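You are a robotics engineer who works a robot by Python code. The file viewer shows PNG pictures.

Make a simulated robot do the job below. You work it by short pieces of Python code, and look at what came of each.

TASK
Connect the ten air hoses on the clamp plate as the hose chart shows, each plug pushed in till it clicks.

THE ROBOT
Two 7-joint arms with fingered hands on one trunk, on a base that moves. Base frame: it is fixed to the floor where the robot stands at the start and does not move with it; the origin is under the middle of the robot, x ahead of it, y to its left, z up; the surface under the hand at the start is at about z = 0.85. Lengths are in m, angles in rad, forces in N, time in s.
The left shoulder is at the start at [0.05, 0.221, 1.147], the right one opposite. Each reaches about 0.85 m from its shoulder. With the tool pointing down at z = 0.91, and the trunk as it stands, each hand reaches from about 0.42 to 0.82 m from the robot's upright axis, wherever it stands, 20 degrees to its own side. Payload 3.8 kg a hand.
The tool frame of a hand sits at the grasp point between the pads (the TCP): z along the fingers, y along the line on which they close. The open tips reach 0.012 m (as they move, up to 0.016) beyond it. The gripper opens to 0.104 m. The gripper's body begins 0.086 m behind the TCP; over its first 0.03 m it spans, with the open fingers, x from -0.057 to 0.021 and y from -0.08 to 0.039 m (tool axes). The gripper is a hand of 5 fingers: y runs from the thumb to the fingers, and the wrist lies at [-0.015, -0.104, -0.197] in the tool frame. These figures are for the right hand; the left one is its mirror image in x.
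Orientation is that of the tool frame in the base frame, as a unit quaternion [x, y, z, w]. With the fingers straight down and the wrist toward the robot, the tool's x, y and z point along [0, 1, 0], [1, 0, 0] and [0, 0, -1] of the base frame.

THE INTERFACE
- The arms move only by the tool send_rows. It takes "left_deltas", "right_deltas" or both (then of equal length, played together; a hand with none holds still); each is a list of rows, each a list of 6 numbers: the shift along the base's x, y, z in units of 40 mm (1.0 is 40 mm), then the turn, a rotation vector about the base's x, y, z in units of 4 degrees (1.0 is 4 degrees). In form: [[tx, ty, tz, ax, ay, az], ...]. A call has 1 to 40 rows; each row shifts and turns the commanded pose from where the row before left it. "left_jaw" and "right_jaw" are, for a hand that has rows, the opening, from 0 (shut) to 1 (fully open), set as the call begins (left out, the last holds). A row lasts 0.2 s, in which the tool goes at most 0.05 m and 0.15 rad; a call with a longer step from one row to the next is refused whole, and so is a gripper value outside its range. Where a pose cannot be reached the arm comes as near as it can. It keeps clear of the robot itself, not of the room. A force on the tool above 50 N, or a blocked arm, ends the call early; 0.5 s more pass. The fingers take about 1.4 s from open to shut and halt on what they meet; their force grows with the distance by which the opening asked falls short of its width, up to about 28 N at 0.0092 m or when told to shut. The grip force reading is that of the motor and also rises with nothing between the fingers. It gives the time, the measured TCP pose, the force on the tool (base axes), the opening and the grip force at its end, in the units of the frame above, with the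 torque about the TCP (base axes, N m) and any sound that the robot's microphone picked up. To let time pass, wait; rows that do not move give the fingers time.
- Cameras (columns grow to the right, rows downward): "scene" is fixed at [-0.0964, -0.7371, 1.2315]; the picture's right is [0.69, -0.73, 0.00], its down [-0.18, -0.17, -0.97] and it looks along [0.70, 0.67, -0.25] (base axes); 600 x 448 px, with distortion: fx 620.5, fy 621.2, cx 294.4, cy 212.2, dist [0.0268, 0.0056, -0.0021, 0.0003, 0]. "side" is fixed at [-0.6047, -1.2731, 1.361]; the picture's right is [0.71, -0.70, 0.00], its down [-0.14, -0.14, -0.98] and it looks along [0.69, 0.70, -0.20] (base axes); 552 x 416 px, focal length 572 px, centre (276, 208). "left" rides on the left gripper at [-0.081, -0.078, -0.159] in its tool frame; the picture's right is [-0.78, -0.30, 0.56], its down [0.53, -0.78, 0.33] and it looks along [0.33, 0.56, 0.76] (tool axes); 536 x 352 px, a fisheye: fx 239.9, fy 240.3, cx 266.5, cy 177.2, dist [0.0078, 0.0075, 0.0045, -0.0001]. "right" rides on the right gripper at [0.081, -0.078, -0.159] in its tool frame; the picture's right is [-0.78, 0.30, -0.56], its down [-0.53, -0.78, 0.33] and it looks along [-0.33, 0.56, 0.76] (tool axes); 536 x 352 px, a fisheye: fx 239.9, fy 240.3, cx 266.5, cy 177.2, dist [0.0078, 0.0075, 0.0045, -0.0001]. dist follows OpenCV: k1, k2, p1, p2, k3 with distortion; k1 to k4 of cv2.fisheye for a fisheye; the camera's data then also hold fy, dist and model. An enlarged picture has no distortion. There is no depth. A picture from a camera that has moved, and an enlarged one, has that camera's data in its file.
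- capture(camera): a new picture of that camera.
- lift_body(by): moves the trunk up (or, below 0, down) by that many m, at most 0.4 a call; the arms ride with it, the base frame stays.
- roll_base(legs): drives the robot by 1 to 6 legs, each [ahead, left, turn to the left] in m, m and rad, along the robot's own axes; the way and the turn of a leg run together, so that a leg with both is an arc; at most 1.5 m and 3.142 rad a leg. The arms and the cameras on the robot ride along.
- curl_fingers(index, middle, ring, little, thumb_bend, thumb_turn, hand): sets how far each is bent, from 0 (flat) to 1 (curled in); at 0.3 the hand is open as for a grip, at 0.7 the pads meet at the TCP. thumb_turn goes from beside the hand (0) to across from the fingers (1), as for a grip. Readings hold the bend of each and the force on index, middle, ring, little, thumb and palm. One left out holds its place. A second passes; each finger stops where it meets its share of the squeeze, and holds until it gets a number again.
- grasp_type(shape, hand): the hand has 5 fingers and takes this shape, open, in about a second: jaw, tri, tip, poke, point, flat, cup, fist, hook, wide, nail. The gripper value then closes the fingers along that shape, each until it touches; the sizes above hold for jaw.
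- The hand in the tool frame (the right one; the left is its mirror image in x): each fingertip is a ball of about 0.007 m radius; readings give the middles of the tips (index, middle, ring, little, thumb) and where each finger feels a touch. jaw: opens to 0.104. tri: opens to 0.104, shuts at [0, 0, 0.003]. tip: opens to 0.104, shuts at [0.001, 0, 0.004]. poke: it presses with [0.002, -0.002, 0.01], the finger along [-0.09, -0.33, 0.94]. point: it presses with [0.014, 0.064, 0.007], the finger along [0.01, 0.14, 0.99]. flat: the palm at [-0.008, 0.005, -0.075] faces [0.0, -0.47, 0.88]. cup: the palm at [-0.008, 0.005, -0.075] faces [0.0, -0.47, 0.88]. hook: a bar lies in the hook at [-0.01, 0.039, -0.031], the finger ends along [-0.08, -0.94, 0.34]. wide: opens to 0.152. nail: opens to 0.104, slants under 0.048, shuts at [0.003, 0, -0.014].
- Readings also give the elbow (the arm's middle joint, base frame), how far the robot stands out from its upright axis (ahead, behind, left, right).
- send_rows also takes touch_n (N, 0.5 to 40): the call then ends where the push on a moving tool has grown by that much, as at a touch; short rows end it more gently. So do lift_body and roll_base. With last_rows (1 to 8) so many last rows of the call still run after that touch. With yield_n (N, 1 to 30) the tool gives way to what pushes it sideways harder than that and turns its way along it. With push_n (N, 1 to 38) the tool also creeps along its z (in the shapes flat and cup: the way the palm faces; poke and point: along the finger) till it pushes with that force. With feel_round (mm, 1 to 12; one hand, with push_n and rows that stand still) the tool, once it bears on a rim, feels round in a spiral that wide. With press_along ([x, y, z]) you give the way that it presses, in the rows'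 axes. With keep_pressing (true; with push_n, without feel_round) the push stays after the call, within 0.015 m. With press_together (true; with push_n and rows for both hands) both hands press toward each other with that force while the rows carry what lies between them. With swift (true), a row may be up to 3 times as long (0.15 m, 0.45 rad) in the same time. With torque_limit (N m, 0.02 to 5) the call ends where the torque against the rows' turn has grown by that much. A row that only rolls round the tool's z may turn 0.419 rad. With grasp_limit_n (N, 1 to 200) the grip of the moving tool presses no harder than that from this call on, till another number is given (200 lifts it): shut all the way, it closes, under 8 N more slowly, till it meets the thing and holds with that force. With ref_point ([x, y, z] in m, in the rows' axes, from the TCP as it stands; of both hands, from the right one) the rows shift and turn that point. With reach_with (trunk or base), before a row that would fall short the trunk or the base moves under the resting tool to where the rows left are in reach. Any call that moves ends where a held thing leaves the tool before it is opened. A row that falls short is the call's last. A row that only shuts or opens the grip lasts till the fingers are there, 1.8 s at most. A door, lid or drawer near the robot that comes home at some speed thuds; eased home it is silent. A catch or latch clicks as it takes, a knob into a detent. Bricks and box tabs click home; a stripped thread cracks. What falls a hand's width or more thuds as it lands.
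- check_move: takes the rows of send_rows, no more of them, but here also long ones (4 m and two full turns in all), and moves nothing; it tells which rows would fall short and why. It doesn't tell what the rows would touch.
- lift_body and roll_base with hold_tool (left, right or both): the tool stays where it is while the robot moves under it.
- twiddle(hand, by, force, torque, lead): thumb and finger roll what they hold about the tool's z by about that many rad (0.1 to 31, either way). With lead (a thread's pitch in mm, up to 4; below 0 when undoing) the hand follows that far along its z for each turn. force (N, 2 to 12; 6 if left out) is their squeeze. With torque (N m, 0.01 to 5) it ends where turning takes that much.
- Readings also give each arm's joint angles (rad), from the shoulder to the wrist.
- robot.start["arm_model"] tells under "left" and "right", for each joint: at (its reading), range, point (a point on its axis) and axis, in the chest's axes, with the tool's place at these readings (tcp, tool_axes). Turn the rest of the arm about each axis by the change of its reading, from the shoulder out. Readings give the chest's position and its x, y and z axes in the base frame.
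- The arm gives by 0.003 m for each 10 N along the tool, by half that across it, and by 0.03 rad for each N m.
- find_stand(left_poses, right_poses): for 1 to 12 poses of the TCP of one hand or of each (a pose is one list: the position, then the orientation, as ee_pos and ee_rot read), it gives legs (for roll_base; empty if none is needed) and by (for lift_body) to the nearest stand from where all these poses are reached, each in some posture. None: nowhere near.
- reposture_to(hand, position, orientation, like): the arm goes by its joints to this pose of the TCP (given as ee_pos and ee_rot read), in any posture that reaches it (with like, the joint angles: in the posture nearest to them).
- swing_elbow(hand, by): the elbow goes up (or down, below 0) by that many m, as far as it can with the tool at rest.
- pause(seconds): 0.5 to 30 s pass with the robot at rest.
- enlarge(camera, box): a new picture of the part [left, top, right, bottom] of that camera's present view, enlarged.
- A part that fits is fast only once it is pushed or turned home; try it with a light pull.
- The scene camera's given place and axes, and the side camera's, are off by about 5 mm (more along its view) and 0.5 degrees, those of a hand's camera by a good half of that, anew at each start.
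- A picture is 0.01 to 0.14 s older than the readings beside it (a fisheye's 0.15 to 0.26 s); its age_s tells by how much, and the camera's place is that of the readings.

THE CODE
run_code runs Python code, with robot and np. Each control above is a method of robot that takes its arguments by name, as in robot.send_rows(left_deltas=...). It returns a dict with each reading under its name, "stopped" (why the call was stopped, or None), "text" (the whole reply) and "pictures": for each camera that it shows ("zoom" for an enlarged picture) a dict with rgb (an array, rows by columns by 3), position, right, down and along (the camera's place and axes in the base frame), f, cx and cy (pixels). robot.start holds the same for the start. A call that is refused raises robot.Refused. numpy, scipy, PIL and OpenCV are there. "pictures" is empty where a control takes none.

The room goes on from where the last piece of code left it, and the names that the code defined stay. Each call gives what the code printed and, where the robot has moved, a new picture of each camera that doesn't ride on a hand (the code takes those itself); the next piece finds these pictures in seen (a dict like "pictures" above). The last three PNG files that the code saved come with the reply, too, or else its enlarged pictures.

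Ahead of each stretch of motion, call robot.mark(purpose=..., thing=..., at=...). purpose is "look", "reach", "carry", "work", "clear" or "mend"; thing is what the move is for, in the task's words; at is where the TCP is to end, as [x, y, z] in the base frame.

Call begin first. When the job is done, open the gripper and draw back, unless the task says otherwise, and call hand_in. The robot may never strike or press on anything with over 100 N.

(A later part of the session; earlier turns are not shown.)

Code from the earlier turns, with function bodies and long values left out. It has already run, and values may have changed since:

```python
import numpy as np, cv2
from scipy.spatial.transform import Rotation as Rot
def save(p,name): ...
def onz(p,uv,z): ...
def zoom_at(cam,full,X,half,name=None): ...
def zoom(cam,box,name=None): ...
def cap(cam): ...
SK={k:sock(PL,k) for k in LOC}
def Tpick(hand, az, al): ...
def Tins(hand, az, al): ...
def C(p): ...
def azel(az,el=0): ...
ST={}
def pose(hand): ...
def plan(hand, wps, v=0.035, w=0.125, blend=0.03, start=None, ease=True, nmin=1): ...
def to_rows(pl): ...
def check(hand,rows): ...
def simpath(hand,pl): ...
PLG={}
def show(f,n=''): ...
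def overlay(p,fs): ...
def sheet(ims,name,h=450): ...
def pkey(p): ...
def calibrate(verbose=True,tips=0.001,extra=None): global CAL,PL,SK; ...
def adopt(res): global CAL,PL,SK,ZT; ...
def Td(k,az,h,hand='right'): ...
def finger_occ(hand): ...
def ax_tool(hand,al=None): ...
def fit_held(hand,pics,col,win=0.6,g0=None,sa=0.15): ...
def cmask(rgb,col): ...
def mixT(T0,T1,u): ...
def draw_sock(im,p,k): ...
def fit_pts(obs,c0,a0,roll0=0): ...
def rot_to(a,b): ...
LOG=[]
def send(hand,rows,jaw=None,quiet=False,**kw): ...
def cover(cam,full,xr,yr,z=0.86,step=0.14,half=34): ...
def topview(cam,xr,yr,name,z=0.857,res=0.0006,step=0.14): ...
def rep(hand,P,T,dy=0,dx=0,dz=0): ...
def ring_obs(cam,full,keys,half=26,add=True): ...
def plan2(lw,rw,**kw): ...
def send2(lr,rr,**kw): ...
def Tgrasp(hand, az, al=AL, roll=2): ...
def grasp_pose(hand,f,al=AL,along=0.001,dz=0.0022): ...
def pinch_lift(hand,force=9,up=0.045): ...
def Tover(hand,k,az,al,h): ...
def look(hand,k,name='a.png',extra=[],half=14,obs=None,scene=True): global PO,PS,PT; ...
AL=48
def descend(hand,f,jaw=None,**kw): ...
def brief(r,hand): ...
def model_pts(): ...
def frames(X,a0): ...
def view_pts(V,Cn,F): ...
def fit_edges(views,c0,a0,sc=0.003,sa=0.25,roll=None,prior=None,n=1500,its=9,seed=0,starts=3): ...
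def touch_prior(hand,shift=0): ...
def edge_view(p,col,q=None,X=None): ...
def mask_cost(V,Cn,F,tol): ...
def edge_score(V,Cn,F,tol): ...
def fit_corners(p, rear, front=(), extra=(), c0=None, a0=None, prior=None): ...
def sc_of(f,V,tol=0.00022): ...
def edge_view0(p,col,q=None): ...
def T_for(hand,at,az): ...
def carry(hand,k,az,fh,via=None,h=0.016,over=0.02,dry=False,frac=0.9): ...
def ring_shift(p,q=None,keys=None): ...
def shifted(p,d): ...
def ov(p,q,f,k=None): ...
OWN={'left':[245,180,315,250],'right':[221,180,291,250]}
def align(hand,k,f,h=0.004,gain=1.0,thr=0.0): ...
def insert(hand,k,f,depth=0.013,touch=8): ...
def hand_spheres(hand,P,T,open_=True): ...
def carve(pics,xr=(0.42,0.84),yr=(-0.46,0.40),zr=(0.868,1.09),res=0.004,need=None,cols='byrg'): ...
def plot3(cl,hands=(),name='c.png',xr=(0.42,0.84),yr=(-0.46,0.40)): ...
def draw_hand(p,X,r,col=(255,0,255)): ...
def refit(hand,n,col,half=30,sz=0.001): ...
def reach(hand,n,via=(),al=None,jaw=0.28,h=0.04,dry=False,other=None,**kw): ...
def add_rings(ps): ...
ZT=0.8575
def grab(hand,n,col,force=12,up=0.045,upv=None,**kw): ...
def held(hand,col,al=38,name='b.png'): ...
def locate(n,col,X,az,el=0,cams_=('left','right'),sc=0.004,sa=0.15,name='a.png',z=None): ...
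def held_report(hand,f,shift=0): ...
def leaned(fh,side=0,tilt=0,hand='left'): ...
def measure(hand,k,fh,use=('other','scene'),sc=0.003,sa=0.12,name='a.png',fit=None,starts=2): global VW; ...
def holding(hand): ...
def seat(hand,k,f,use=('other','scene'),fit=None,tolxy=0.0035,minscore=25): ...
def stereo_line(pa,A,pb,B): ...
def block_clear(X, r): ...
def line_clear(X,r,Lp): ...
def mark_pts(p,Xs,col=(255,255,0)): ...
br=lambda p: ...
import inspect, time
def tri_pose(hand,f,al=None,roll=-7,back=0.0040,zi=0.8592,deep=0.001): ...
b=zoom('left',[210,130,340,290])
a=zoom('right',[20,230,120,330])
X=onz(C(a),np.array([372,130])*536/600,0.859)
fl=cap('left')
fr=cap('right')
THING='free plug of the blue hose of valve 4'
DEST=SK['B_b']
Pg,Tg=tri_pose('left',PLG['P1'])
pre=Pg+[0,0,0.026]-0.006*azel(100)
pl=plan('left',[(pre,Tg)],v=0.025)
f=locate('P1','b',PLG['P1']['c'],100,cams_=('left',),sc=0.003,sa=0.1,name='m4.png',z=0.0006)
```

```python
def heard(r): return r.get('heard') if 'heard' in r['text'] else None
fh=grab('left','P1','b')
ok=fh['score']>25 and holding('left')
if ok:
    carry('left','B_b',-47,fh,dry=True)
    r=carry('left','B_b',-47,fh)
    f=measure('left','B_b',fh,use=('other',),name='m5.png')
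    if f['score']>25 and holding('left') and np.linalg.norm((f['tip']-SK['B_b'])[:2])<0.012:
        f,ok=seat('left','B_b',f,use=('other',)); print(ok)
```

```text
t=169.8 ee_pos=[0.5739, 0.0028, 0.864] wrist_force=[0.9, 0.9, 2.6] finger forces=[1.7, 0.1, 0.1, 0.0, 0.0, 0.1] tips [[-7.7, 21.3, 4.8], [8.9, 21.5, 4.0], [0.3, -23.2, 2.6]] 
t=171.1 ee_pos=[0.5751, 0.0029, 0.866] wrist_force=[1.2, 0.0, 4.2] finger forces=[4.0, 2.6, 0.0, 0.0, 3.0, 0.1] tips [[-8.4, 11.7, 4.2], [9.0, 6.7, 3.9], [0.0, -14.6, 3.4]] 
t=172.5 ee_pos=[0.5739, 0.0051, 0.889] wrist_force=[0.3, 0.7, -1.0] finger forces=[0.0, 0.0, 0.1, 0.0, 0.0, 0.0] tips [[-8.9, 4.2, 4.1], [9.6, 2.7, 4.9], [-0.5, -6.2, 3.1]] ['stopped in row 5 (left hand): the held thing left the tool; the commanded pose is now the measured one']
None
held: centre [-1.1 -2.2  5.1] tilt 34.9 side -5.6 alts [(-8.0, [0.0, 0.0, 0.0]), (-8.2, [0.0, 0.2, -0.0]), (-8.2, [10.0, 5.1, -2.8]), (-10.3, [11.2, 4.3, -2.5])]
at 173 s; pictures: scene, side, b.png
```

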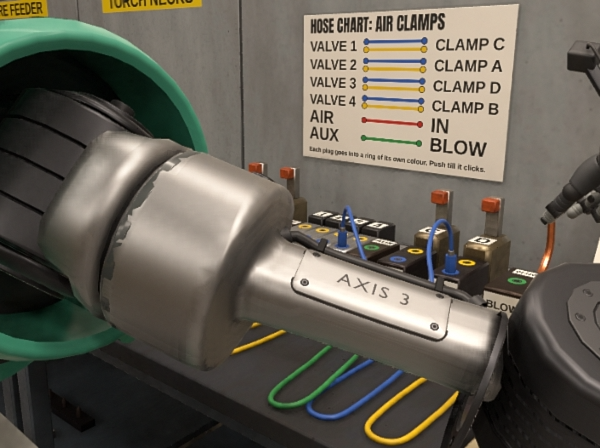

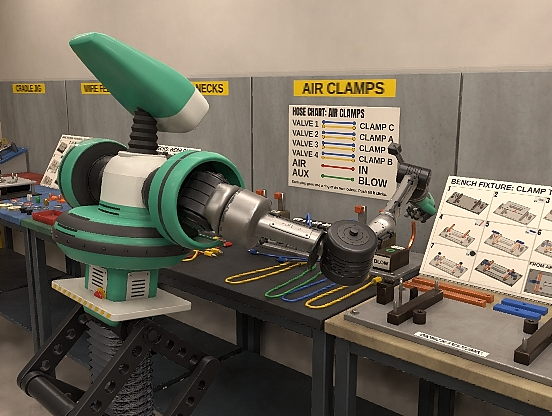

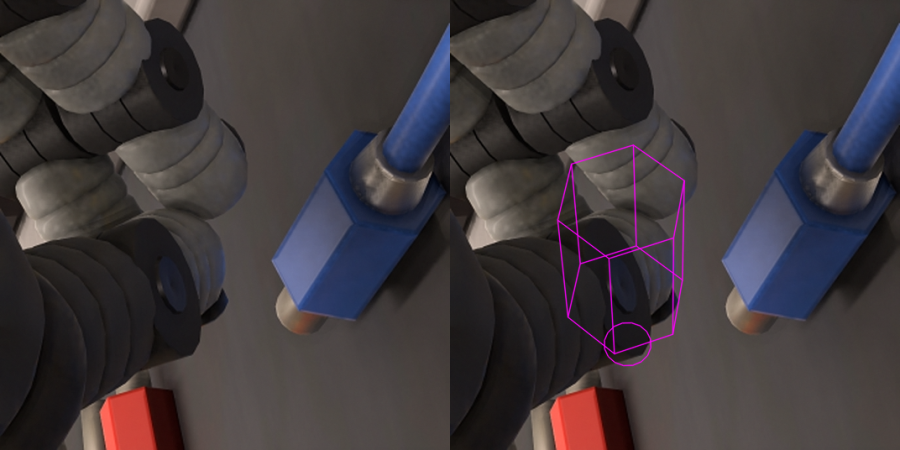

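```python
import re,json
def parse(txt):
    d={}
    for l in txt.split('\n'):
        if ':' in l:
            k,v=l.split(':',1); d[k.strip()]=v.strip()
    return d
print(len(LOG)); print(LOG[-1][:2500])
for i,tx in enumerate(LOG):
    d=parse(tx)
    for h in('left','right'):
        try:
            ff=json.loads(re.search(r'\[.*\]',d[h+'_finger forces']).group(0))
        except Exception as e: continue
        if max(ff[:5])>1.2:
            tp=np.array(json.loads(re.search(r'\[\[.*\]\]',d[h+'_fingertips']).group(0)))*1000
            print(i,d.get('t'),h[0],d.get(h+'_shape'),'z',d[h+'_ee_pos'].split(',')[-1][:-1],'F',d[h+'_wrist_force'],'ff',ff[0],ff[1],ff[4],'g',d.get(h+'_grip_force'),np.round(tp[[0,1,4]],1).tolist())
```

```text
49
t: 172.5
left_ee_pos: [0.5739, 0.0051, 0.889]
left_ee_rot: [0.604, 0.71, 0.28, -0.229]
left_wrist_force: [0.3, 0.7, -1.0]
left_ft_torque: [0.01, 0.01, 0.01]
left_finger_gap: 0.0003
left_grip_force: 6.6
left_shape: tri
left_bend: [0.7, 0.71, 0.96, 0.96, 0.7, 1.0]
left_finger forces: [0.0, 0.0, 0.1, 0.0, 0.0, 0.0]
left_fingertips: [[-0.0089, 0.0042, 0.0041], [0.0096, 0.0027, 0.0049], [0.025, -0.0075, -0.0562], [0.037, -0.0091, -0.062], [-0.0005, -0.0062, 0.0031]]
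left_joint angles: [1.672, 0.508, -1.848, 1.74, 0.579, -1.798, 1.183]
left_elbow: [0.3408, 0.1612, 1.1268]
right_ee_pos: [0.6514, -0.4704, 1.0419]
right_ee_rot: [0.734, 0.561, 0.302, -0.234]
right_wrist_force: [-0.3, 0.8, -0.1]
right_ft_torque: [-0.02, -0.02, 0.0]
right_finger_gap: 0.03
right_grip_force: 0.0
right_shape: tip
right_bend: [0.58, 0.93, 0.95, 0.96, 0.59, 1.0]
right_finger forces: [0.0, 0.1, 0.0, 0.0, 0.1, 0.1]
right_fingertips: [[-0.0001, 0.0221, 0.0032], [-0.0082, -0.0038, -0.0479], [-0.0256, -0.0071, -0.0553], [-0.036, -0.0085, -0.0617], [-0.0003, -0.023, 0.0026]]
right_joint angles: [1.018, 1.07, -0.571, 1.571, 1.45, -0.974, 0.789]
right_elbow: [0.2055, -0.6492, 1.0666]
left joints allow a turn about the tool's z of: [2.793, -1.396]
trunk travel left (down, up): [-0.224, 0.232]
robot x, y, heading: [0.0204, -0.1781, -0.002]
stands out: [0.675, 0.34, 0.408, 0.541]
chest position: [0.0314, -0.1785, 1.1524]
chest axes: [[0.9899, -0.0015, -0.1417], [0.0015, 1.0, -0.0001], [0.1417, -0.0001, 0.9899]]
stopped in row 5 (left hand): the held thing left the tool; the commanded pose is now the measured one
0 51.1 r tip z  0.946 F [2.5, -4.7, 20.5] ff 19.3 0.1 4.9 g 4.9 [[2.4, 6.6, 4.0], [-8.2, -3.1, -57.1], [-0.1, -9.7, 3.4]]
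1 52.0 r tip z  0.9475 F [1.4, -3.4, 7.0] ff 9.3 0.1 3.1 g 5.0 [[1.9, 8.6, 3.8], [-8.2, -3.1, -57.1], [0.5, -8.9, 3.6]]
2 53.0 r tip z  0.9515 F [0.7, -3.3, -4.9] ff 1.4 0.0 0.3 g 4.6 [[2.0, 8.3, 4.7], [-8.2, -3.1, -57.1], [-1.3, -7.0, 1.6]]
8 66.1 l tip z  0.8611 F [0.1, 0.8, 1.3] ff 7.5 0.0 7.1 g 9.2 [[-0.9, 12.9, 4.1], [9.2, -2.4, -53.3], [-0.1, -13.0, 2.3]]
9 70.6 l tip z  0.9727 F [-0.4, 1.4, 0.5] ff 6.6 0.0 6.7 g 9.2 [[-1.0, 9.7, 2.8], [8.3, -1.7, -59.4], [-1.0, -9.5, 1.9]]
10 72.8 l tip z  0.9633 F [0.0, 0.9, 0.7] ff 3.0 0.0 2.8 g 4.9 [[-1.0, 9.7, 2.8], [7.8, -1.2, -57.1], [-0.7, -11.2, 1.8]]
11 76.9 l tip z  0.8789 F [0.5, -0.2, -0.4] ff 2.8 0.2 2.8 g 4.9 [[-1.0, 9.7, 2.8], [7.8, -1.2, -57.1], [-0.9, -9.2, 2.4]]
12 81.1 l tip z  0.8664 F [0.3, 0.8, -0.1] ff 3.7 0.0 3.9 g 4.3 [[-1.2, 10.9, 4.5], [7.8, -1.2, -57.1], [-1.1, -10.7, 2.0]]
17 89.3 l tri z  0.8659 F [-0.1, 0.0, 4.2] ff 4.1 0.0 0.5 g 0.1 [[-8.2, 13.4, 5.0], [9.3, 12.7, 3.8], [-0.7, -15.2, 2.7]]
18 90.8 l tri z  0.9102 F [0.2, -0.7, -0.2] ff 5.6 2.6 6.6 g 8.6 [[-8.9, 12.1, 4.2], [9.2, 6.3, 3.8], [0.5, -11.9, 1.9]]
19 94.2 l tri z  0.9594 F [-0.7, 0.5, -0.4] ff 6.0 1.7 6.9 g 8.2 [[-10.2, 10.9, 4.1], [9.2, 8.2, 3.1], [0.8, -12.4, 2.7]]
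20 97.6 l tri z  0.9511 F [0.0, 0.3, -0.3] ff 6.4 1.7 7.0 g 8.8 [[-7.7, 10.4, 4.8], [8.1, 7.9, 3.6], [0.3, -12.3, 2.5]]
21 99.3 l tri z  0.9371 F [-1.0, 1.1, 5.3] ff 9.2 2.8 11.6 g 12.7 [[-8.6, 11.7, 4.3], [8.6, 7.6, 4.3], [-1.0, -10.5, 2.3]]
22 101.1 l tri z  0.9233 F [-3.8, 8.0, 13.2] ff 14.1 16.0 16.2 g 20.2 [[-7.5, 5.2, 3.7], [9.7, -2.4, -2.0], [-1.0, -5.4, 0.9]]
25 122.7 l tri z  0.8659 F [0.4, -0.6, 0.9] ff 0.0 0.0 1.5 g 0.1 [[-10.2, 20.8, 4.8], [8.8, 22.2, 4.4], [-0.5, -22.4, 2.0]]
26 124.3 l tri z  0.8662 F [0.0, 0.4, 2.8] ff 6.3 6.7 10.6 g 11.8 [[-8.1, 13.1, 4.4], [9.1, 11.7, 3.9], [1.0, -11.3, 3.2]]
27 125.9 l tri z  0.9103 F [0.0, 0.5, 0.3] ff 4.6 2.8 6.1 g 8.4 [[-8.1, 13.1, 4.4], [9.1, 10.1, 2.9], [-0.4, -10.8, 3.0]]
28 129.7 l tri z  0.9572 F [0.4, 0.1, -0.8] ff 4.7 2.7 6.3 g 8.8 [[-8.1, 13.1, 4.4], [9.1, 10.1, 2.9], [1.1, -11.3, 2.8]]
31 141.5 l tri z  0.9266 F [-0.3, -0.3, 2.2] ff 0.1 0.0 2.0 g 0.0 [[-9.6, 20.7, 4.0], [7.7, 19.9, 3.3], [0.6, -22.1, 3.2]]
32 142.9 l tri z  0.9273 F [1.5, -1.6, 4.4] ff 5.5 7.7 10.0 g 21.7 [[-7.9, 12.1, 3.1], [9.5, 8.5, 4.0], [1.2, -11.4, 3.5]]
33 143.9 l tri z  0.9284 F [0.2, 0.1, 3.1] ff 3.0 0.0 0.1 g 18.7 [[-8.4, 3.7, 4.1], [9.6, 3.4, 4.6], [0.6, -4.5, 3.5]]
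46 169.8 l tri z  0.864 F [0.9, 0.9, 2.6] ff 1.7 0.1 0.0 g 0.1 [[-7.7, 21.3, 4.8], [8.9, 21.5, 4.0], [0.3, -23.2, 2.6]]
47 171.1 l tri z  0.866 F [1.2, 0.0, 4.2] ff 4.0 2.6 3.0 g 12.1 [[-8.4, 11.7, 4.2], [9.0, 6.7, 3.9], [0.0, -14.6, 3.4]]
at 173 s; pictures: none, as the robot has not moved
```

```python
for al in (48,62,76,-50,-76):
    print('alpha',al)
    for az in (30,10,-10,-30,-50,-70,-90,-110):
        x=rep('left',SK['B_b']+[0,0,0.03],Tins('left',az,al)); print('  ',az,x)
```

```text
alpha 48
   30 ([0.9, -0.01, -0.22, 1.25, -0.89, -1.77, 2.27], 0.23, [0.29, 0.03, 0.96])
   10 ([0.73, 0.13, -0.23, 1.56, -0.65, -1.6, 2.03], 0.41, [0.26, 0.07, 0.92])
   -10 ([0.63, 0.37, -0.24, 1.74, -0.26, -1.42, 1.86], 0.59, [0.22, 0.14, 0.92])
   -30 ([0.56, 0.56, -0.18, 1.78, 0.16, -1.18, 1.61], 0.73, [0.2, 0.19, 0.93])
   -50 ([0.56, 0.43, 0.07, 1.67, 0.52, -1.11, 0.97], 0.83, [0.2, 0.17, 0.92])
   -70 ([0.68, 0.68, -0.1, 1.43, 1.11, -1.02, 0.59], 0.98, [0.21, 0.22, 0.97])
   -90 ([0.94, 0.63, -0.16, 1.03, 1.41, -1.25, 0.07], 0.76, [0.26, 0.21, 1.0])
   -110 None
alpha 62
   30 ([0.77, -0.06, -0.19, 1.31, -1.1, -1.6, 2.44], 0.34, [0.27, 0.02, 0.93])
   10 ([0.61, 0.2, -0.29, 1.63, -0.73, -1.45, 2.28], 0.56, [0.23, 0.09, 0.9])
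   -10 ([0.51, 0.49, -0.31, 1.8, -0.32, -1.21, 2.18], 0.71, [0.19, 0.17, 0.91])
   -30 ([0.46, -0.02, 0.28, 1.81, 0.04, -0.93, 1.12], 0.38, [0.19, 0.04, 0.88])
   -50 ([0.56, 0.04, 0.44, 1.67, 0.54, -1.08, 0.6], 0.44, [0.21, 0.07, 0.89])
   -70 ([0.61, 0.57, 0.07, 1.37, 1.28, -0.98, 0.45], 0.97, [0.21, 0.2, 0.94])
   -90 ([0.94, 0.56, -0.03, 0.87, 1.52, -1.29, -0.01], 0.71, [0.27, 0.2, 1.0])
   -110 None
alpha 76
   30 ([0.7, -0.05, -0.23, 1.29, -1.26, -1.49, 2.69], 0.31, [0.25, 0.02, 0.91])
   10 ([0.48, 0.03, -0.15, 1.62, -1.06, -1.14, 2.46], 0.44, [0.19, 0.05, 0.88])
   -10 ([0.36, 0.28, -0.13, 1.79, -0.61, -0.89, 2.28], 0.68, [0.16, 0.12, 0.88])
   -30 ([0.31, 0.24, 0.11, 1.79, 0.1, -0.6, 1.55], 0.64, [0.15, 0.12, 0.87])
   -50 ([0.37, 0.44, 0.14, 1.61, 0.98, -0.61, 0.87], 0.84, [0.16, 0.17, 0.9])
   -70 ([0.58, 0.44, 0.21, 1.28, 1.45, -0.97, 0.3], 0.84, [0.21, 0.17, 0.92])
   -90 ([0.98, 0.49, 0.11, 0.67, 1.59, -1.36, -0.09], 0.63, [0.28, 0.18, 1.0])
   -110 None
alpha -50
   30 None
   10 None
   -10 None
   -30 None
   -50 None
   -70 ([1.43, 0.39, -1.26, 1.03, 0.21, -1.73, 0.52], 0.27, [0.34, 0.13, 1.08])
   -90 ([1.3, 0.6, -1.15, 1.41, 0.18, -1.57, 0.34], 0.44, [0.31, 0.19, 1.05])
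   -110 ([1.14, 0.77, -1.0, 1.64, 0.23, -1.31, 0.11], 0.7, [0.27, 0.23, 1.04])
alpha -76
   30 None
   10 None
   -10 None
   -30 None
   -50 None
   -70 ([1.39, 0.14, -1.36, 0.67, -0.1, -1.74, 0.33], 0.27, [0.35, 0.06, 1.06])
   -90 ([1.24, 0.47, -1.25, 1.28, -0.23, -1.65, 0.21], 0.36, [0.32, 0.15, 1.03])
   -110 ([1.09, 0.71, -1.16, 1.62, -0.26, -1.37, 0.11], 0.63, [0.27, 0.21, 1.02])
at 173 s; pictures: none, as the robot has not moved
```

```python
X,r_=hand_spheres('left',np.zeros(3),np.eye(3),open_=False)
print(np.round(np.c_[X,r_]*1000).astype(int).tolist())
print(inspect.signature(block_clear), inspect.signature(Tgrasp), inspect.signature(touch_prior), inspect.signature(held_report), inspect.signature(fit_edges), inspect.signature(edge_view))
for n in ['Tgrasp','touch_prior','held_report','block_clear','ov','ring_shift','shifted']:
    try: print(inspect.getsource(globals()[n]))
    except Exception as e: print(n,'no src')
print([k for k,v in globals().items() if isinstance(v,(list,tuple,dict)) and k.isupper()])
for hand,P in(('left',[0.574,0.0,0.865]),('left',[0.58,-0.2,0.865]),('right',[0.6,-0.33,0.865])):
    print(hand,P)
    s=1 if hand=='left' else -1
    for az in(-60,-40,-20,0,20,50,100,140): print('  ',s*az,rep(hand,P,Tpick(hand,s*az,90)))
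```

```text
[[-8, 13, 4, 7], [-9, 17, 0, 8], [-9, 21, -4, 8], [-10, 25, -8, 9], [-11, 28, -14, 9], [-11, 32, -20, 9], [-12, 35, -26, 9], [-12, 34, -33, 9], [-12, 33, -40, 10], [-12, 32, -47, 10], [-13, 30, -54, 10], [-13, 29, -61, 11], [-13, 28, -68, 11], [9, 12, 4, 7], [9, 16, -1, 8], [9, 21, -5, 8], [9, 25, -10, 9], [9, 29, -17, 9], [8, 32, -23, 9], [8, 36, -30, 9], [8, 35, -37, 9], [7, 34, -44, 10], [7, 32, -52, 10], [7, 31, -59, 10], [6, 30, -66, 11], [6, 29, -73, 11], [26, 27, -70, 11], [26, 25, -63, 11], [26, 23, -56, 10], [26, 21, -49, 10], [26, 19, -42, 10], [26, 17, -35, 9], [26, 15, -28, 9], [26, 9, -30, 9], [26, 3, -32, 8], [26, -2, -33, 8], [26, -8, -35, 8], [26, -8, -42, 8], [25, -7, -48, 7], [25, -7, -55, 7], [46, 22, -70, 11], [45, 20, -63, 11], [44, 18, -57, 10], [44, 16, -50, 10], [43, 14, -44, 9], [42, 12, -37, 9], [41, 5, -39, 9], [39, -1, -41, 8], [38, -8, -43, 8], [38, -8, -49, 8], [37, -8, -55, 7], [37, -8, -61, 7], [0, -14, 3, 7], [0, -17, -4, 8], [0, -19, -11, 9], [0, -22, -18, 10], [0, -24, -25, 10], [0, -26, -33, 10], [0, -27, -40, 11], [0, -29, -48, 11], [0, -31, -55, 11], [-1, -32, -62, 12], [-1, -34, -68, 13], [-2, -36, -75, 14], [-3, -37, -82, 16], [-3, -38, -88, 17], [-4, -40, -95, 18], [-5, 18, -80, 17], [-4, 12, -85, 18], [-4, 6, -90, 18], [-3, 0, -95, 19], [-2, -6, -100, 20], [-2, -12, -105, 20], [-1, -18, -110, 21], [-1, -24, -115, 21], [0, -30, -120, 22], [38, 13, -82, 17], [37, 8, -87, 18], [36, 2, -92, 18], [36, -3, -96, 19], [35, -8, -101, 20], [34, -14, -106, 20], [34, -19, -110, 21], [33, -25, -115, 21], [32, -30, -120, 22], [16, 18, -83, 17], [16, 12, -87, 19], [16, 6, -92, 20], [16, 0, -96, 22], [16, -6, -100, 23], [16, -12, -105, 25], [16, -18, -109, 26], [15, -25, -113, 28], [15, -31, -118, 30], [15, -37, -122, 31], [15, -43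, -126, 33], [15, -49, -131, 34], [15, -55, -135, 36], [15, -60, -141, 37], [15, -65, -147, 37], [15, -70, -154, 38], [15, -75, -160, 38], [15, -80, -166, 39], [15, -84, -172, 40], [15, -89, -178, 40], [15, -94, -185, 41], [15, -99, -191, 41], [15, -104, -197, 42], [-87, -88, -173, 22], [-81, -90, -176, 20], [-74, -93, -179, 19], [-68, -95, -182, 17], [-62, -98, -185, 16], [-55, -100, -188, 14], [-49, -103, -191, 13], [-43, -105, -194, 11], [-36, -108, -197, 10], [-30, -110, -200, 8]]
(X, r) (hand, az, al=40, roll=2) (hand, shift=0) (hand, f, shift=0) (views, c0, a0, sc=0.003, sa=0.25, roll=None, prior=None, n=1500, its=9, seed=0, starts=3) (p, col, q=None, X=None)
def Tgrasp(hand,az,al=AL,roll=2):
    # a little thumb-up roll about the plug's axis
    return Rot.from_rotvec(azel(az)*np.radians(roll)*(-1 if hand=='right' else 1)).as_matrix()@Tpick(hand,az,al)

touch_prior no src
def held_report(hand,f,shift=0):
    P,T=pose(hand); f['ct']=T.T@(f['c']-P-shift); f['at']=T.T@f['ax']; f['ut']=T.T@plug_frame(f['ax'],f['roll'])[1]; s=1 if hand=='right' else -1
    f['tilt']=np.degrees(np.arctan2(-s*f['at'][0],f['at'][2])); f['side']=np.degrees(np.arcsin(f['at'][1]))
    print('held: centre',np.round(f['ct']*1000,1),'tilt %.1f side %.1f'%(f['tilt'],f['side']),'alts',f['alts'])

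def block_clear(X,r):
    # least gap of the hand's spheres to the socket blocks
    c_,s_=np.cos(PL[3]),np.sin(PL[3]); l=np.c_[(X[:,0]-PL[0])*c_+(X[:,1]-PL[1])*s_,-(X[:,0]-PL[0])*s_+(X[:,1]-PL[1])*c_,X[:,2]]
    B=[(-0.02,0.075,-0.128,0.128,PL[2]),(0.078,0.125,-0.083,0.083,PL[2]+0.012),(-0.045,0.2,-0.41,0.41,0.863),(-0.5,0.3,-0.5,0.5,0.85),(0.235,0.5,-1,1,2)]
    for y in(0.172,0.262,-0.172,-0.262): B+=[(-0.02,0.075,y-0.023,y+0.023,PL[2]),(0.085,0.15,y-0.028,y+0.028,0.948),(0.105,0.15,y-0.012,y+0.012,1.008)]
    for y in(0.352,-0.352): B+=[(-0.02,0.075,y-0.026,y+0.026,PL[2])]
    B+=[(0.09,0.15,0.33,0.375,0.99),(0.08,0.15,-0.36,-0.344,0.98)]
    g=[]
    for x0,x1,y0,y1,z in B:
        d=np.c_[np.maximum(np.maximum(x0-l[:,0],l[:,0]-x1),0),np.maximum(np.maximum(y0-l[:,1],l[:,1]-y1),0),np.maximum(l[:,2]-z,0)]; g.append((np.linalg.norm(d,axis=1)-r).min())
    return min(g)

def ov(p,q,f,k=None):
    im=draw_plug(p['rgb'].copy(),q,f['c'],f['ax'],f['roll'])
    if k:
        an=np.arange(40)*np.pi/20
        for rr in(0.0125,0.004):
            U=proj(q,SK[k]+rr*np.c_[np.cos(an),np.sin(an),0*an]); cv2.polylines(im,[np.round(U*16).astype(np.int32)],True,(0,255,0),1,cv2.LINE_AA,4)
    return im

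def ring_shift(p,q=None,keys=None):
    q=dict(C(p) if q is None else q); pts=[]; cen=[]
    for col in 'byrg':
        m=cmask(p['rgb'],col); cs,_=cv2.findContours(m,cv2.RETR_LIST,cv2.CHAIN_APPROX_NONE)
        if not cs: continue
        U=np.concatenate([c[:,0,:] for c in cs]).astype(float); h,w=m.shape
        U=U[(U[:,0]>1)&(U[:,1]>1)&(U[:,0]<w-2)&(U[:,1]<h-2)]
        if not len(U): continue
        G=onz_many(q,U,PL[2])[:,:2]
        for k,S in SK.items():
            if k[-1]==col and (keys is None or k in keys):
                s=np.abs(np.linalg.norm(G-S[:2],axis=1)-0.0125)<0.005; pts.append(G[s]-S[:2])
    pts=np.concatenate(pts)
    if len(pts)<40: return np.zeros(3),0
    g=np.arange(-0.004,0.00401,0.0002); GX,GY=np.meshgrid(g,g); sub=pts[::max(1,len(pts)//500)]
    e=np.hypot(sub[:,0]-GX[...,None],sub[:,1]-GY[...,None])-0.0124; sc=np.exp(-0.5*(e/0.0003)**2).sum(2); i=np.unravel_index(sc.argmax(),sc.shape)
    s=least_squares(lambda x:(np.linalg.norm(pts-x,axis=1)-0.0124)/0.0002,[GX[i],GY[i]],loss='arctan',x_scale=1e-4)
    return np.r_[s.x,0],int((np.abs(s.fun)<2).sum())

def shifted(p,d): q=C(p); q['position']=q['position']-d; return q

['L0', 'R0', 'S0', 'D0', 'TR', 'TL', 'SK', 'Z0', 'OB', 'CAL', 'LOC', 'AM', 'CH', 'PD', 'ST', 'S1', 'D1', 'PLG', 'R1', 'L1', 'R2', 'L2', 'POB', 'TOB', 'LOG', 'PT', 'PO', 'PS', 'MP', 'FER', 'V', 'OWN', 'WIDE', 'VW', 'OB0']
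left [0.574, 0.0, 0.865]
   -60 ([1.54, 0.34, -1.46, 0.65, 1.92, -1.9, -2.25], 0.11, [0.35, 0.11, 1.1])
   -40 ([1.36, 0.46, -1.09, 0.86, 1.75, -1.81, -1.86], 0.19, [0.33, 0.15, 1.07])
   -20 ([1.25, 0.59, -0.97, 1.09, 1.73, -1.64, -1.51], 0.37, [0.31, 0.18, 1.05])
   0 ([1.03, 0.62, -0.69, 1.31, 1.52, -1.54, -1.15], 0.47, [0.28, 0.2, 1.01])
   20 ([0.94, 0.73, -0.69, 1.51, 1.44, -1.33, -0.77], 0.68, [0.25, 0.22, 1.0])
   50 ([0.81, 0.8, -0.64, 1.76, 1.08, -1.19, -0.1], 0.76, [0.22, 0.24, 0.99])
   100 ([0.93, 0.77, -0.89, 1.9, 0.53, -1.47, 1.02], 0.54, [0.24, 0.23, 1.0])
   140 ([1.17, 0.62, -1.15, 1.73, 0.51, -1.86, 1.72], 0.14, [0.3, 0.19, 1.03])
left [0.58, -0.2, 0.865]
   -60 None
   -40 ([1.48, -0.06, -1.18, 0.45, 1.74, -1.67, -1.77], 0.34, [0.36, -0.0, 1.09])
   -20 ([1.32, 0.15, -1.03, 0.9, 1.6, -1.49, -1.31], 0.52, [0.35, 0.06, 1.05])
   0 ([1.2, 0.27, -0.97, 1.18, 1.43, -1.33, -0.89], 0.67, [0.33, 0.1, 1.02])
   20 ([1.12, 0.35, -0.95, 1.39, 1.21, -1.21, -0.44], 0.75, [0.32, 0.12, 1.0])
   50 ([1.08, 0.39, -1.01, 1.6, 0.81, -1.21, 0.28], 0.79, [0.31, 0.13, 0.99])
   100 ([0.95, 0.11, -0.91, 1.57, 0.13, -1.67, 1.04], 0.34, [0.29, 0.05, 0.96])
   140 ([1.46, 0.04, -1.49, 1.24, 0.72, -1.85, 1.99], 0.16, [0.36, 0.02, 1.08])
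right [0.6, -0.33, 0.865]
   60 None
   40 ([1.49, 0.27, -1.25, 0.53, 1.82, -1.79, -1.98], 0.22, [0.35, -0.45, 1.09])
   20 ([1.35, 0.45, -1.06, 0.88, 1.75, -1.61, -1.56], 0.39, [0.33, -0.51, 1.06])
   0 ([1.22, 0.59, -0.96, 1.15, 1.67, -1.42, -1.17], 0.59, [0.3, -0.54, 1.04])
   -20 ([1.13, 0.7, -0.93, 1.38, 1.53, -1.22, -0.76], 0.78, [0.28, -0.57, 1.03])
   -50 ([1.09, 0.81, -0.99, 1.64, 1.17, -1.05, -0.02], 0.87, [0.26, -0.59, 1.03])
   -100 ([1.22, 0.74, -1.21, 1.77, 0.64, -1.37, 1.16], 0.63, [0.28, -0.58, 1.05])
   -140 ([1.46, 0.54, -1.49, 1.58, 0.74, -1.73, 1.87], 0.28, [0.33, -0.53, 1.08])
at 173 s; pictures: none, as the robot has not moved
```

```python
def Qt(hand): return np.array([0,-0.0005,0.0036])
def up_pose(hand,f,al=89,roll=0,back=0.005,zq=0.8592):
    el=float(np.clip(-f.get('el',0),0,30)); el=0 if el<4 else el
    T=Tgrasp(hand,f['az'],min(al+el*0.8,100),roll); a=azel(f['az'],-el); c=np.r_[f['c'][:2],max(f['c'][2],ZT) if f['c'][2]>ZT+0.0015 else ZT]
    Q=c-back*a; Q[2]=max(zq,Q[2]-0.0005)
    return Q-T@Qt(hand),T
def seatpose(hand,k,az,al,b=0.005,dz=0):
    T=Tins(hand,az,al); return SK[k]+[0,0,0.013+b+dz]-T@Qt(hand),T
for k in('B_b','3_b','3_y','B_y','IN_r'):
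    print(k)
    for az in(0,-20,-40,-60):
        print('  ',az,[(al,round(1000*block_clear(*hand_spheres('left',*seatpose('left',k,az,al),open_=False)[:2]),1)) for al in(50,60,70,80,90)] if False else
          [(al,round(1000*block_clear(*[z[27:] for z in hand_spheres('left',*seatpose('left',k,az,al),open_=False)]))) for al in(50,60,70,80,90)])
f=locate('P1','b',PLG['P1']['c'],97,cams_=('left',),sc=0.004,sa=0.15,name='m6.png',z=0.0006)
Pg,Tg=up_pose('left',f); pre=Pg+[0,0,0.028]
pl=plan('left',[(pre,Tg)],v=0.025); print(check('left',to_rows(pl)).split('\n')[0], simpath('left',pl)[-1][0].round(2))
robot.mark(purpose='mend',thing=THING,at=list(map(float,Pg)))
r=send('left',to_rows(pl),jaw=0.26)
f=locate('P1','b',f['c'],f['az'],cams_=('left',),sc=0.003,sa=0.1,name='m7.png',z=0.0006)
```

```text
B_b
   0 [(50, 11), (60, 11), (70, 9), (80, 6), (90, 2)]
   -20 [(50, 11), (60, 8), (70, 3), (80, 0), (90, -4)]
   -40 [(50, 11), (60, 9), (70, 4), (80, 0), (90, -4)]
   -60 [(50, 6), (60, -3), (70, -11), (80, -11), (90, -14)]
3_b
   0 [(50, 11), (60, 11), (70, 9), (80, 6), (90, 2)]
   -20 [(50, 11), (60, 7), (70, 1), (80, -2), (90, -6)]
   -40 [(50, 9), (60, 2), (70, -5), (80, -9), (90, -10)]
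   -60 [(50, 3), (60, -7), (70, -11), (80, -11), (90, -14)]
3_y
   0 [(50, 3), (60, -7), (70, -10), (80, -11), (90, -11)]
   -20 [(50, 3), (60, -7), (70, -11), (80, -14), (90, -17)]
   -40 [(50, 3), (60, -7), (70, -11), (80, -18), (90, -19)]
   -60 [(50, 3), (60, -7), (70, -11), (80, -19), (90, -25)]
B_y
   0 [(50, 3), (60, -7), (70, -10), (80, -10), (90, -10)]
   -20 [(50, 7), (60, -2), (70, -8), (80, -8), (90, -9)]
   -40 [(50, 11), (60, 0), (70, -11), (80, -18), (90, -19)]
   -60 [(50, 6), (60, -3), (70, -11), (80, -19), (90, -25)]
IN_r
   0 [(50, 8), (60, 2), (70, -5), (80, -9), (90, -10)]
   -20 [(50, 6), (60, 0), (70, -4), (80, -8), (90, -10)]
   -40 [(50, 3), (60, -7), (70, -11), (80, -11), (90, -11)]
   -60 [(50, 3), (60, -7), (70, -11), (80, -18), (90, -19)]
P1 [0.5735 0.0079 0.857 ] az 97.0 el 0.6 roll -11 cost -51.4 
[(51.4, [0.0, 0.0, 0.0]), (51.4, [0.0, 0.0, -0.0]), (51.3, [0.1, 0.1, -0.1]), (51.1, [0.0, -0.1, 0.0])]
every row is in reach [ 1.59  0.93 -1.59  1.92  0.84 -1.24  1.25]
t=174.6 ee_pos=[0.575, 0.0016, 0.8913] wrist_force=[-0.3, -0.1, -0.1] finger forces=[0.0, 0.1, 0.0, 0.0, 0.0, 0.0] tips [[-9.6, 20.0, 3.5], [8.8, 20.9, 3.4], [-0.5, -21.3, 3.6]] 
P1 [0.5709 0.0072 0.8571] az 96.5 el 0.2 roll 48 cost -42.1 
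[(42.1, [0.0, 0.0, 0.0]), (41.9, [0.0, 0.0, -0.1]), (41.1, [0.0, 0.0, -0.0]), (39.6, [0.2, 0.0, -0.3])]
at 175 s; pictures: scene, side, m6.png, m7.png
```

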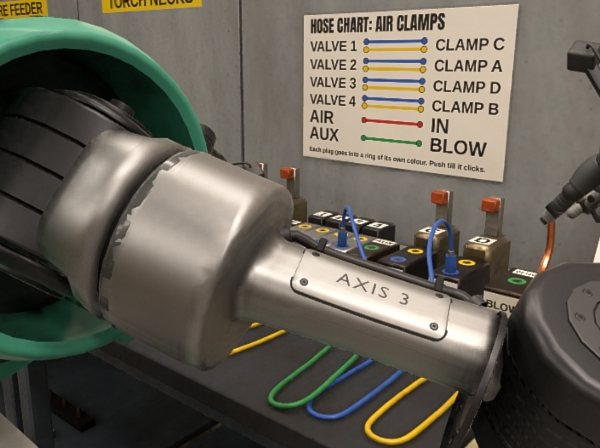

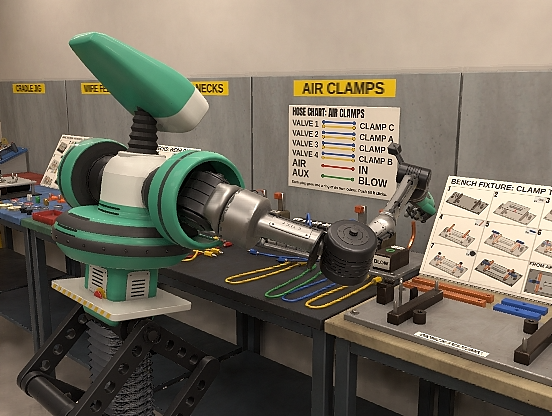

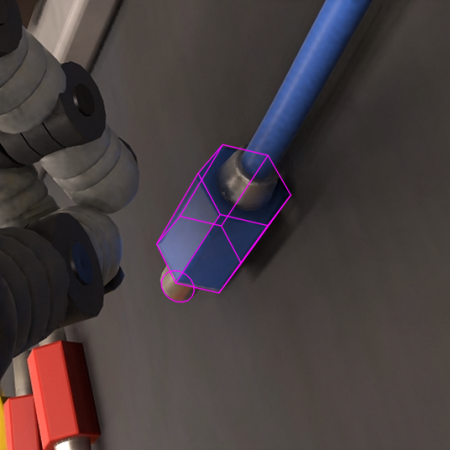

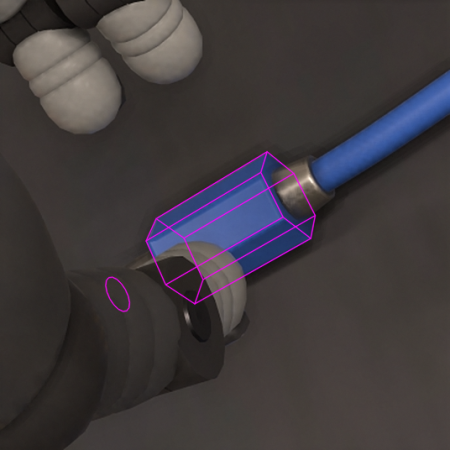

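```python
f=locate('P1','b',PLG['P1']['c'],96.5,cams_=('left',),sc=0.003,sa=0.1,name='m8.png',z=0.0006)
def held2(hand,col,al=89,b=0.005,name='b.png',sa=0.2):
    P,T=pose(hand); p=zoom(hand,OWN[hand]); a0=T@ax_tool(hand,al); c0=P+T@Qt(hand)+b*a0
    f=fit_edges([edge_view(p,col,X=c0)],c0,a0,prior=pinch_prior(hand),sc=0.003,sa=sa,its=13,starts=4); held_report(hand,f)
    sheet([p,overlay(p,f)],name,450); return f
def pinch_prior(hand,sh=0):
    # the plug's axis passes between the thumb and the two fingers
    P,T=pose(hand); tp=np.array(ST[hand+'_fingertips']); ym=(0.5*(tp[0,1]+tp[1,1])+tp[4,1])/2; Q=P+T@np.array([0,ym,0.0036])+sh; y=T[:,1]
    def pr(Cn,F):
        ax=F[:,0,:] if F.ndim==3 and False else None
        return 0.5*(((Cn-Q)@y)/0.002)**2
    return pr
def pick(hand,n,col,force=12,up=0.03,**kw):
    f=PLG[n]; Pg,T=up_pose(hand,f,**kw)
    r=send(hand,to_rows(plan(hand,[(Pg+[0,0,0.012],T),(Pg,T,0.009)],v=0.022)))
    ff=max(r[hand+'_finger forces'][:5]); rows=[[0]*6 for _ in range(4)]
    if ff>0.6: rows[0][2]=min(0.003,r[hand+'_wrist_force'][2]/1500+0.0008)/0.04
    r=send(hand,rows,jaw=0.0,grasp_limit_n=force); P,T=pose(hand); print(r.get(hand+'_touch'))
    robot.mark(purpose='carry',thing=THING,at=list(map(float,DEST+[0,0,0.045])))
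    r=send(hand,[[0,0,d/0.04,0,0,0] for d in(0.002,0.006,0.011,up-0.019)]); print(r.get(hand+'_touch'))
    return r
r=pick('left','P1','b')
fh=held2('left','b',name='m9.png')
a=zoom_at('right',C(cap('right')),pose('left')[0],14); save(a,'m10.png')
```

```text
P1 [0.5707 0.007  0.8574] az 96.3 el -0.2 roll 47 cost -43.2 
[(43.2, [0.0, 0.0, 0.0]), (43.0, [0.0, 0.0, -0.0]), (43.0, [0.0, 0.0, -0.0]), (43.0, [0.0, -0.0, -0.0])]
t=175.8 ee_pos=[0.5708, 0.0037, 0.8628] wrist_force=[-0.1, 0.1, -0.3] finger forces=[0.0, 0.1, 0.1, 0.0, 0.0, 0.0] tips [[-9.6, 20.0, 3.5], [8.8, 20.9, 3.4], [-0.5, -21.3, 3.6]] 
t=177.4 ee_pos=[0.5708, 0.0035, 0.8626] wrist_force=[0.4, 1.3, 0.4] finger forces=[6.0, 4.8, 0.0, 0.0, 10.5, 0.0] tips [[-9.0, 10.8, 3.9], [9.9, 12.6, 3.5], [0.3, -11.8, 2.8]] 
[[-0.0084, 0.0066, 0.0045], [0.0089, 0.0079, 0.0029], None, None, [-0.0007, -0.0083, 0.0041]]
t=178.7 ee_pos=[0.5725, 0.0026, 0.8927] wrist_force=[0.8, 0.0, -0.2] finger forces=[5.8, 4.8, 0.0, 0.1, 10.6, 0.0] tips [[-9.0, 10.8, 3.9], [9.9, 12.6, 3.5], [0.3, -11.8, 2.8]] 
[[-0.0098, 0.0069, 0.0032], [0.0092, 0.0073, 0.0031], None, None, [0.0003, -0.0076, 0.0035]]
held: centre [ 6.6 -0.4  6.4] tilt 89.5 side 1.2 alts [(33.6, [0.0, 0.0, 0.0]), (33.0, [-0.1, -0.1, 0.1]), (32.3, [0.4, 0.2, -0.7]), (28.7, [0.1, -0.3, 0.3])]
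at 179 s; pictures: scene, side, m8.png, m9.png, m10.png
```

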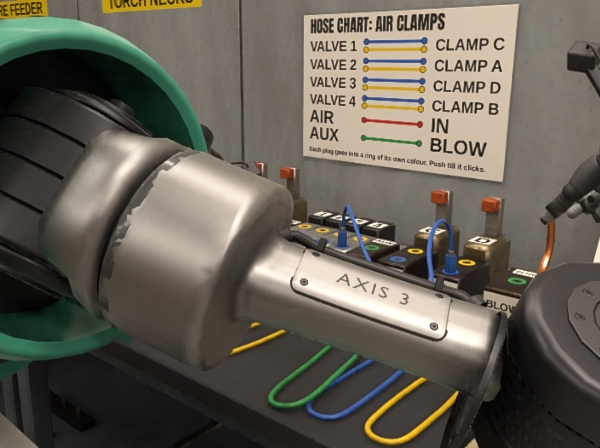

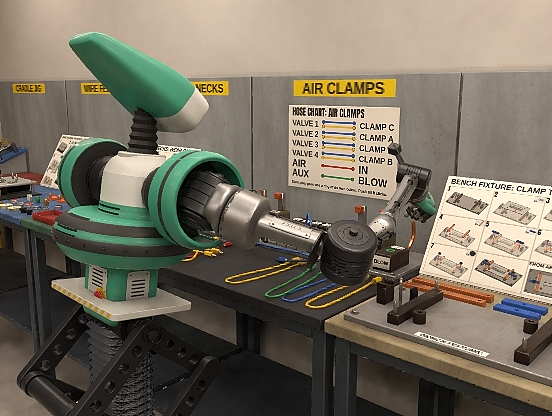

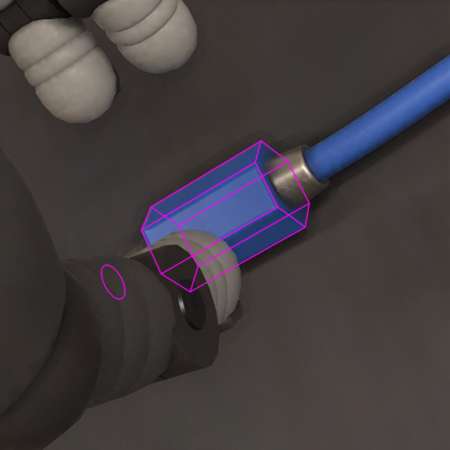

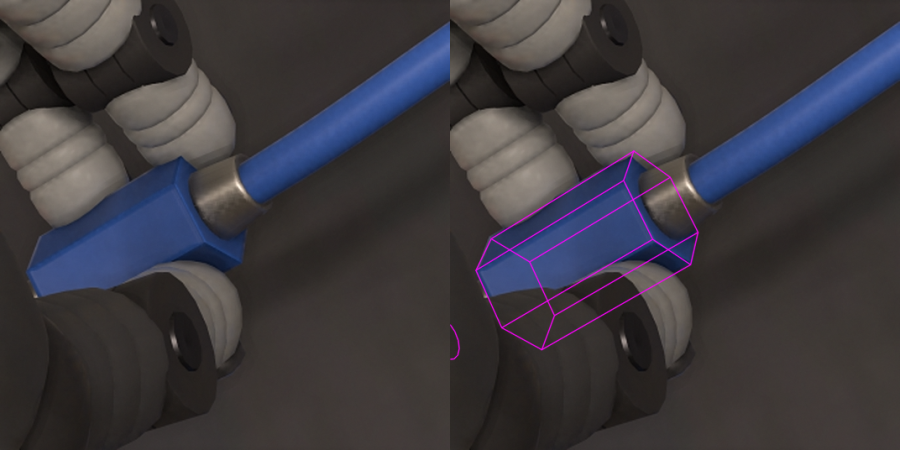

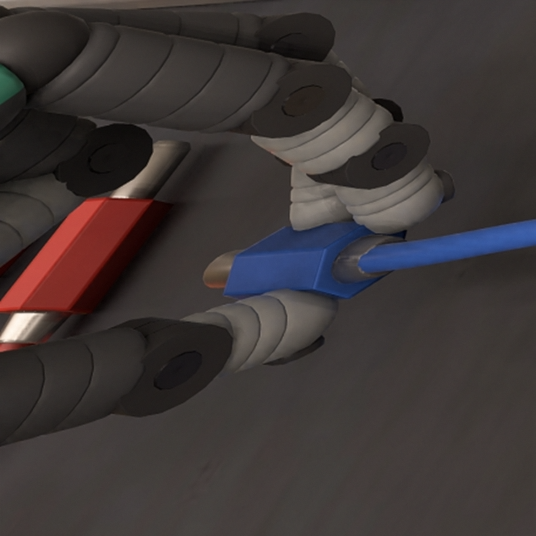

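```python
def Tlean(hand,at,az,lean):
    s=1 if hand=='right' else -1; al=np.degrees(np.arctan2(-s*at[0],at[2])); T=Tins(hand,az,al-lean)
    want=-np.sin(np.radians(lean))*azel(az)+np.cos(np.radians(lean))*np.array([0,0,-1.])
    return rot_to(T@at,want)@T
def path_clear(hand,pl,extra=None):
    return [int(round(1000*block_clear(*[z[27:] for z in hand_spheres(hand,p_,t_,open_=False)]))) for p_,t_ in pl[0]]
def carry2(hand,k,az,fh,lean=10,via=None,h=0.012,over=0.018,dry=False,fr=None,v=0.03,w=0.125):
    P,T=pose(hand); Tt=Tlean(hand,fh['at'],az,lean); tipt=fh['ct']+0.027*fh['at']; Pt=SK[k]+[0,0,h]-Tt@tipt
    if via is None: via=[(0.35*Pt+0.65*P)*[1,1,0]+[0,0,Pt[2]+over-0.01]]
    via=[np.array(v_) for v_ in via]+[Pt+[0,0,over]]
    L=np.cumsum([np.linalg.norm(b-a) for a,b in zip([P]+via[:-1],via)]); fr=list(L/L[-1]) if fr is None else list(fr)+[1]
    wps=[(v_,mixT(T,Tt,l)) for v_,l in zip(via,fr)]+[(Pt,Tt,0.015)]
    pl=plan(hand,wps,v=v,w=w); rows=to_rows(pl)
    if dry:
        o=simpath(hand,pl); print(len(rows),'turn',np.round(np.degrees(Rot.from_matrix(Tt@T.T).as_rotvec())),'q',np.round(o[-1][0],2),[np.round(x,2) for x in o[-1][1:]],check(hand,rows).split('\n')[0])
        print('clear',path_clear(hand,pl)); print('tip path',np.round([p_+t_@tipt for p_,t_ in pl[0]][::2],3).tolist()); return pl
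    robot.mark(purpose='carry',thing=THING,at=list(map(float,Pt)))
    return send(hand,rows)
for az in(-38,-50): pl=carry2('left','B_b',az,fh,lean=11,dry=True)
```

```text
16 turn [-72. -39.  39.] q [ 0.72  1.15 -0.84  1.75 -0.28 -0.48  3.  ] [np.float64(0.0), np.float64(0.0), array([[ 0.07, -0.03,  1.15],
       [ 0.07,  0.04,  1.15],
       [ 0.09,  0.12,  1.12],
       [ 0.16,  0.3 ,  1.04],
       [ 0.27,  0.28,  1.02],
       [ 0.46,  0.17,  0.98],
       [ 0.52,  0.17,  0.98]])] every row is in reach
clear [36, 45, 57, 69, 72, 74, 72, 67, 61, 54, 44, 35, 28, 20, 14, 11]
tip path [[0.57, 0.038, 0.889], [0.579, 0.049, 0.905], [0.591, 0.061, 0.923], [0.605, 0.073, 0.939], [0.625, 0.091, 0.939], [0.648, 0.109, 0.939], [0.671, 0.126, 0.94], [0.68, 0.133, 0.928]]
16 turn [-74. -31.  29.] q [ 0.67  1.14 -0.73  1.63 -0.02 -0.13  2.7 ] [np.float64(0.0), np.float64(0.0), array([[ 0.07, -0.03,  1.15],
       [ 0.07,  0.04,  1.15],
       [ 0.09,  0.12,  1.12],
       [ 0.16,  0.3 ,  1.04],
       [ 0.27,  0.29,  1.01],
       [ 0.47,  0.22,  0.98],
       [ 0.53,  0.2 ,  0.98]])] every row is in reach
clear [36, 45, 57, 68, 69, 71, 70, 65, 57, 48, 39, 31, 27, 18, 9, 5]
tip path [[0.57, 0.038, 0.889], [0.58, 0.049, 0.905], [0.592, 0.061, 0.923], [0.606, 0.074, 0.939], [0.627, 0.091, 0.939], [0.649, 0.109, 0.939], [0.672, 0.127, 0.94], [0.68, 0.133, 0.928]]
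at 179 s; pictures: scene, side
```

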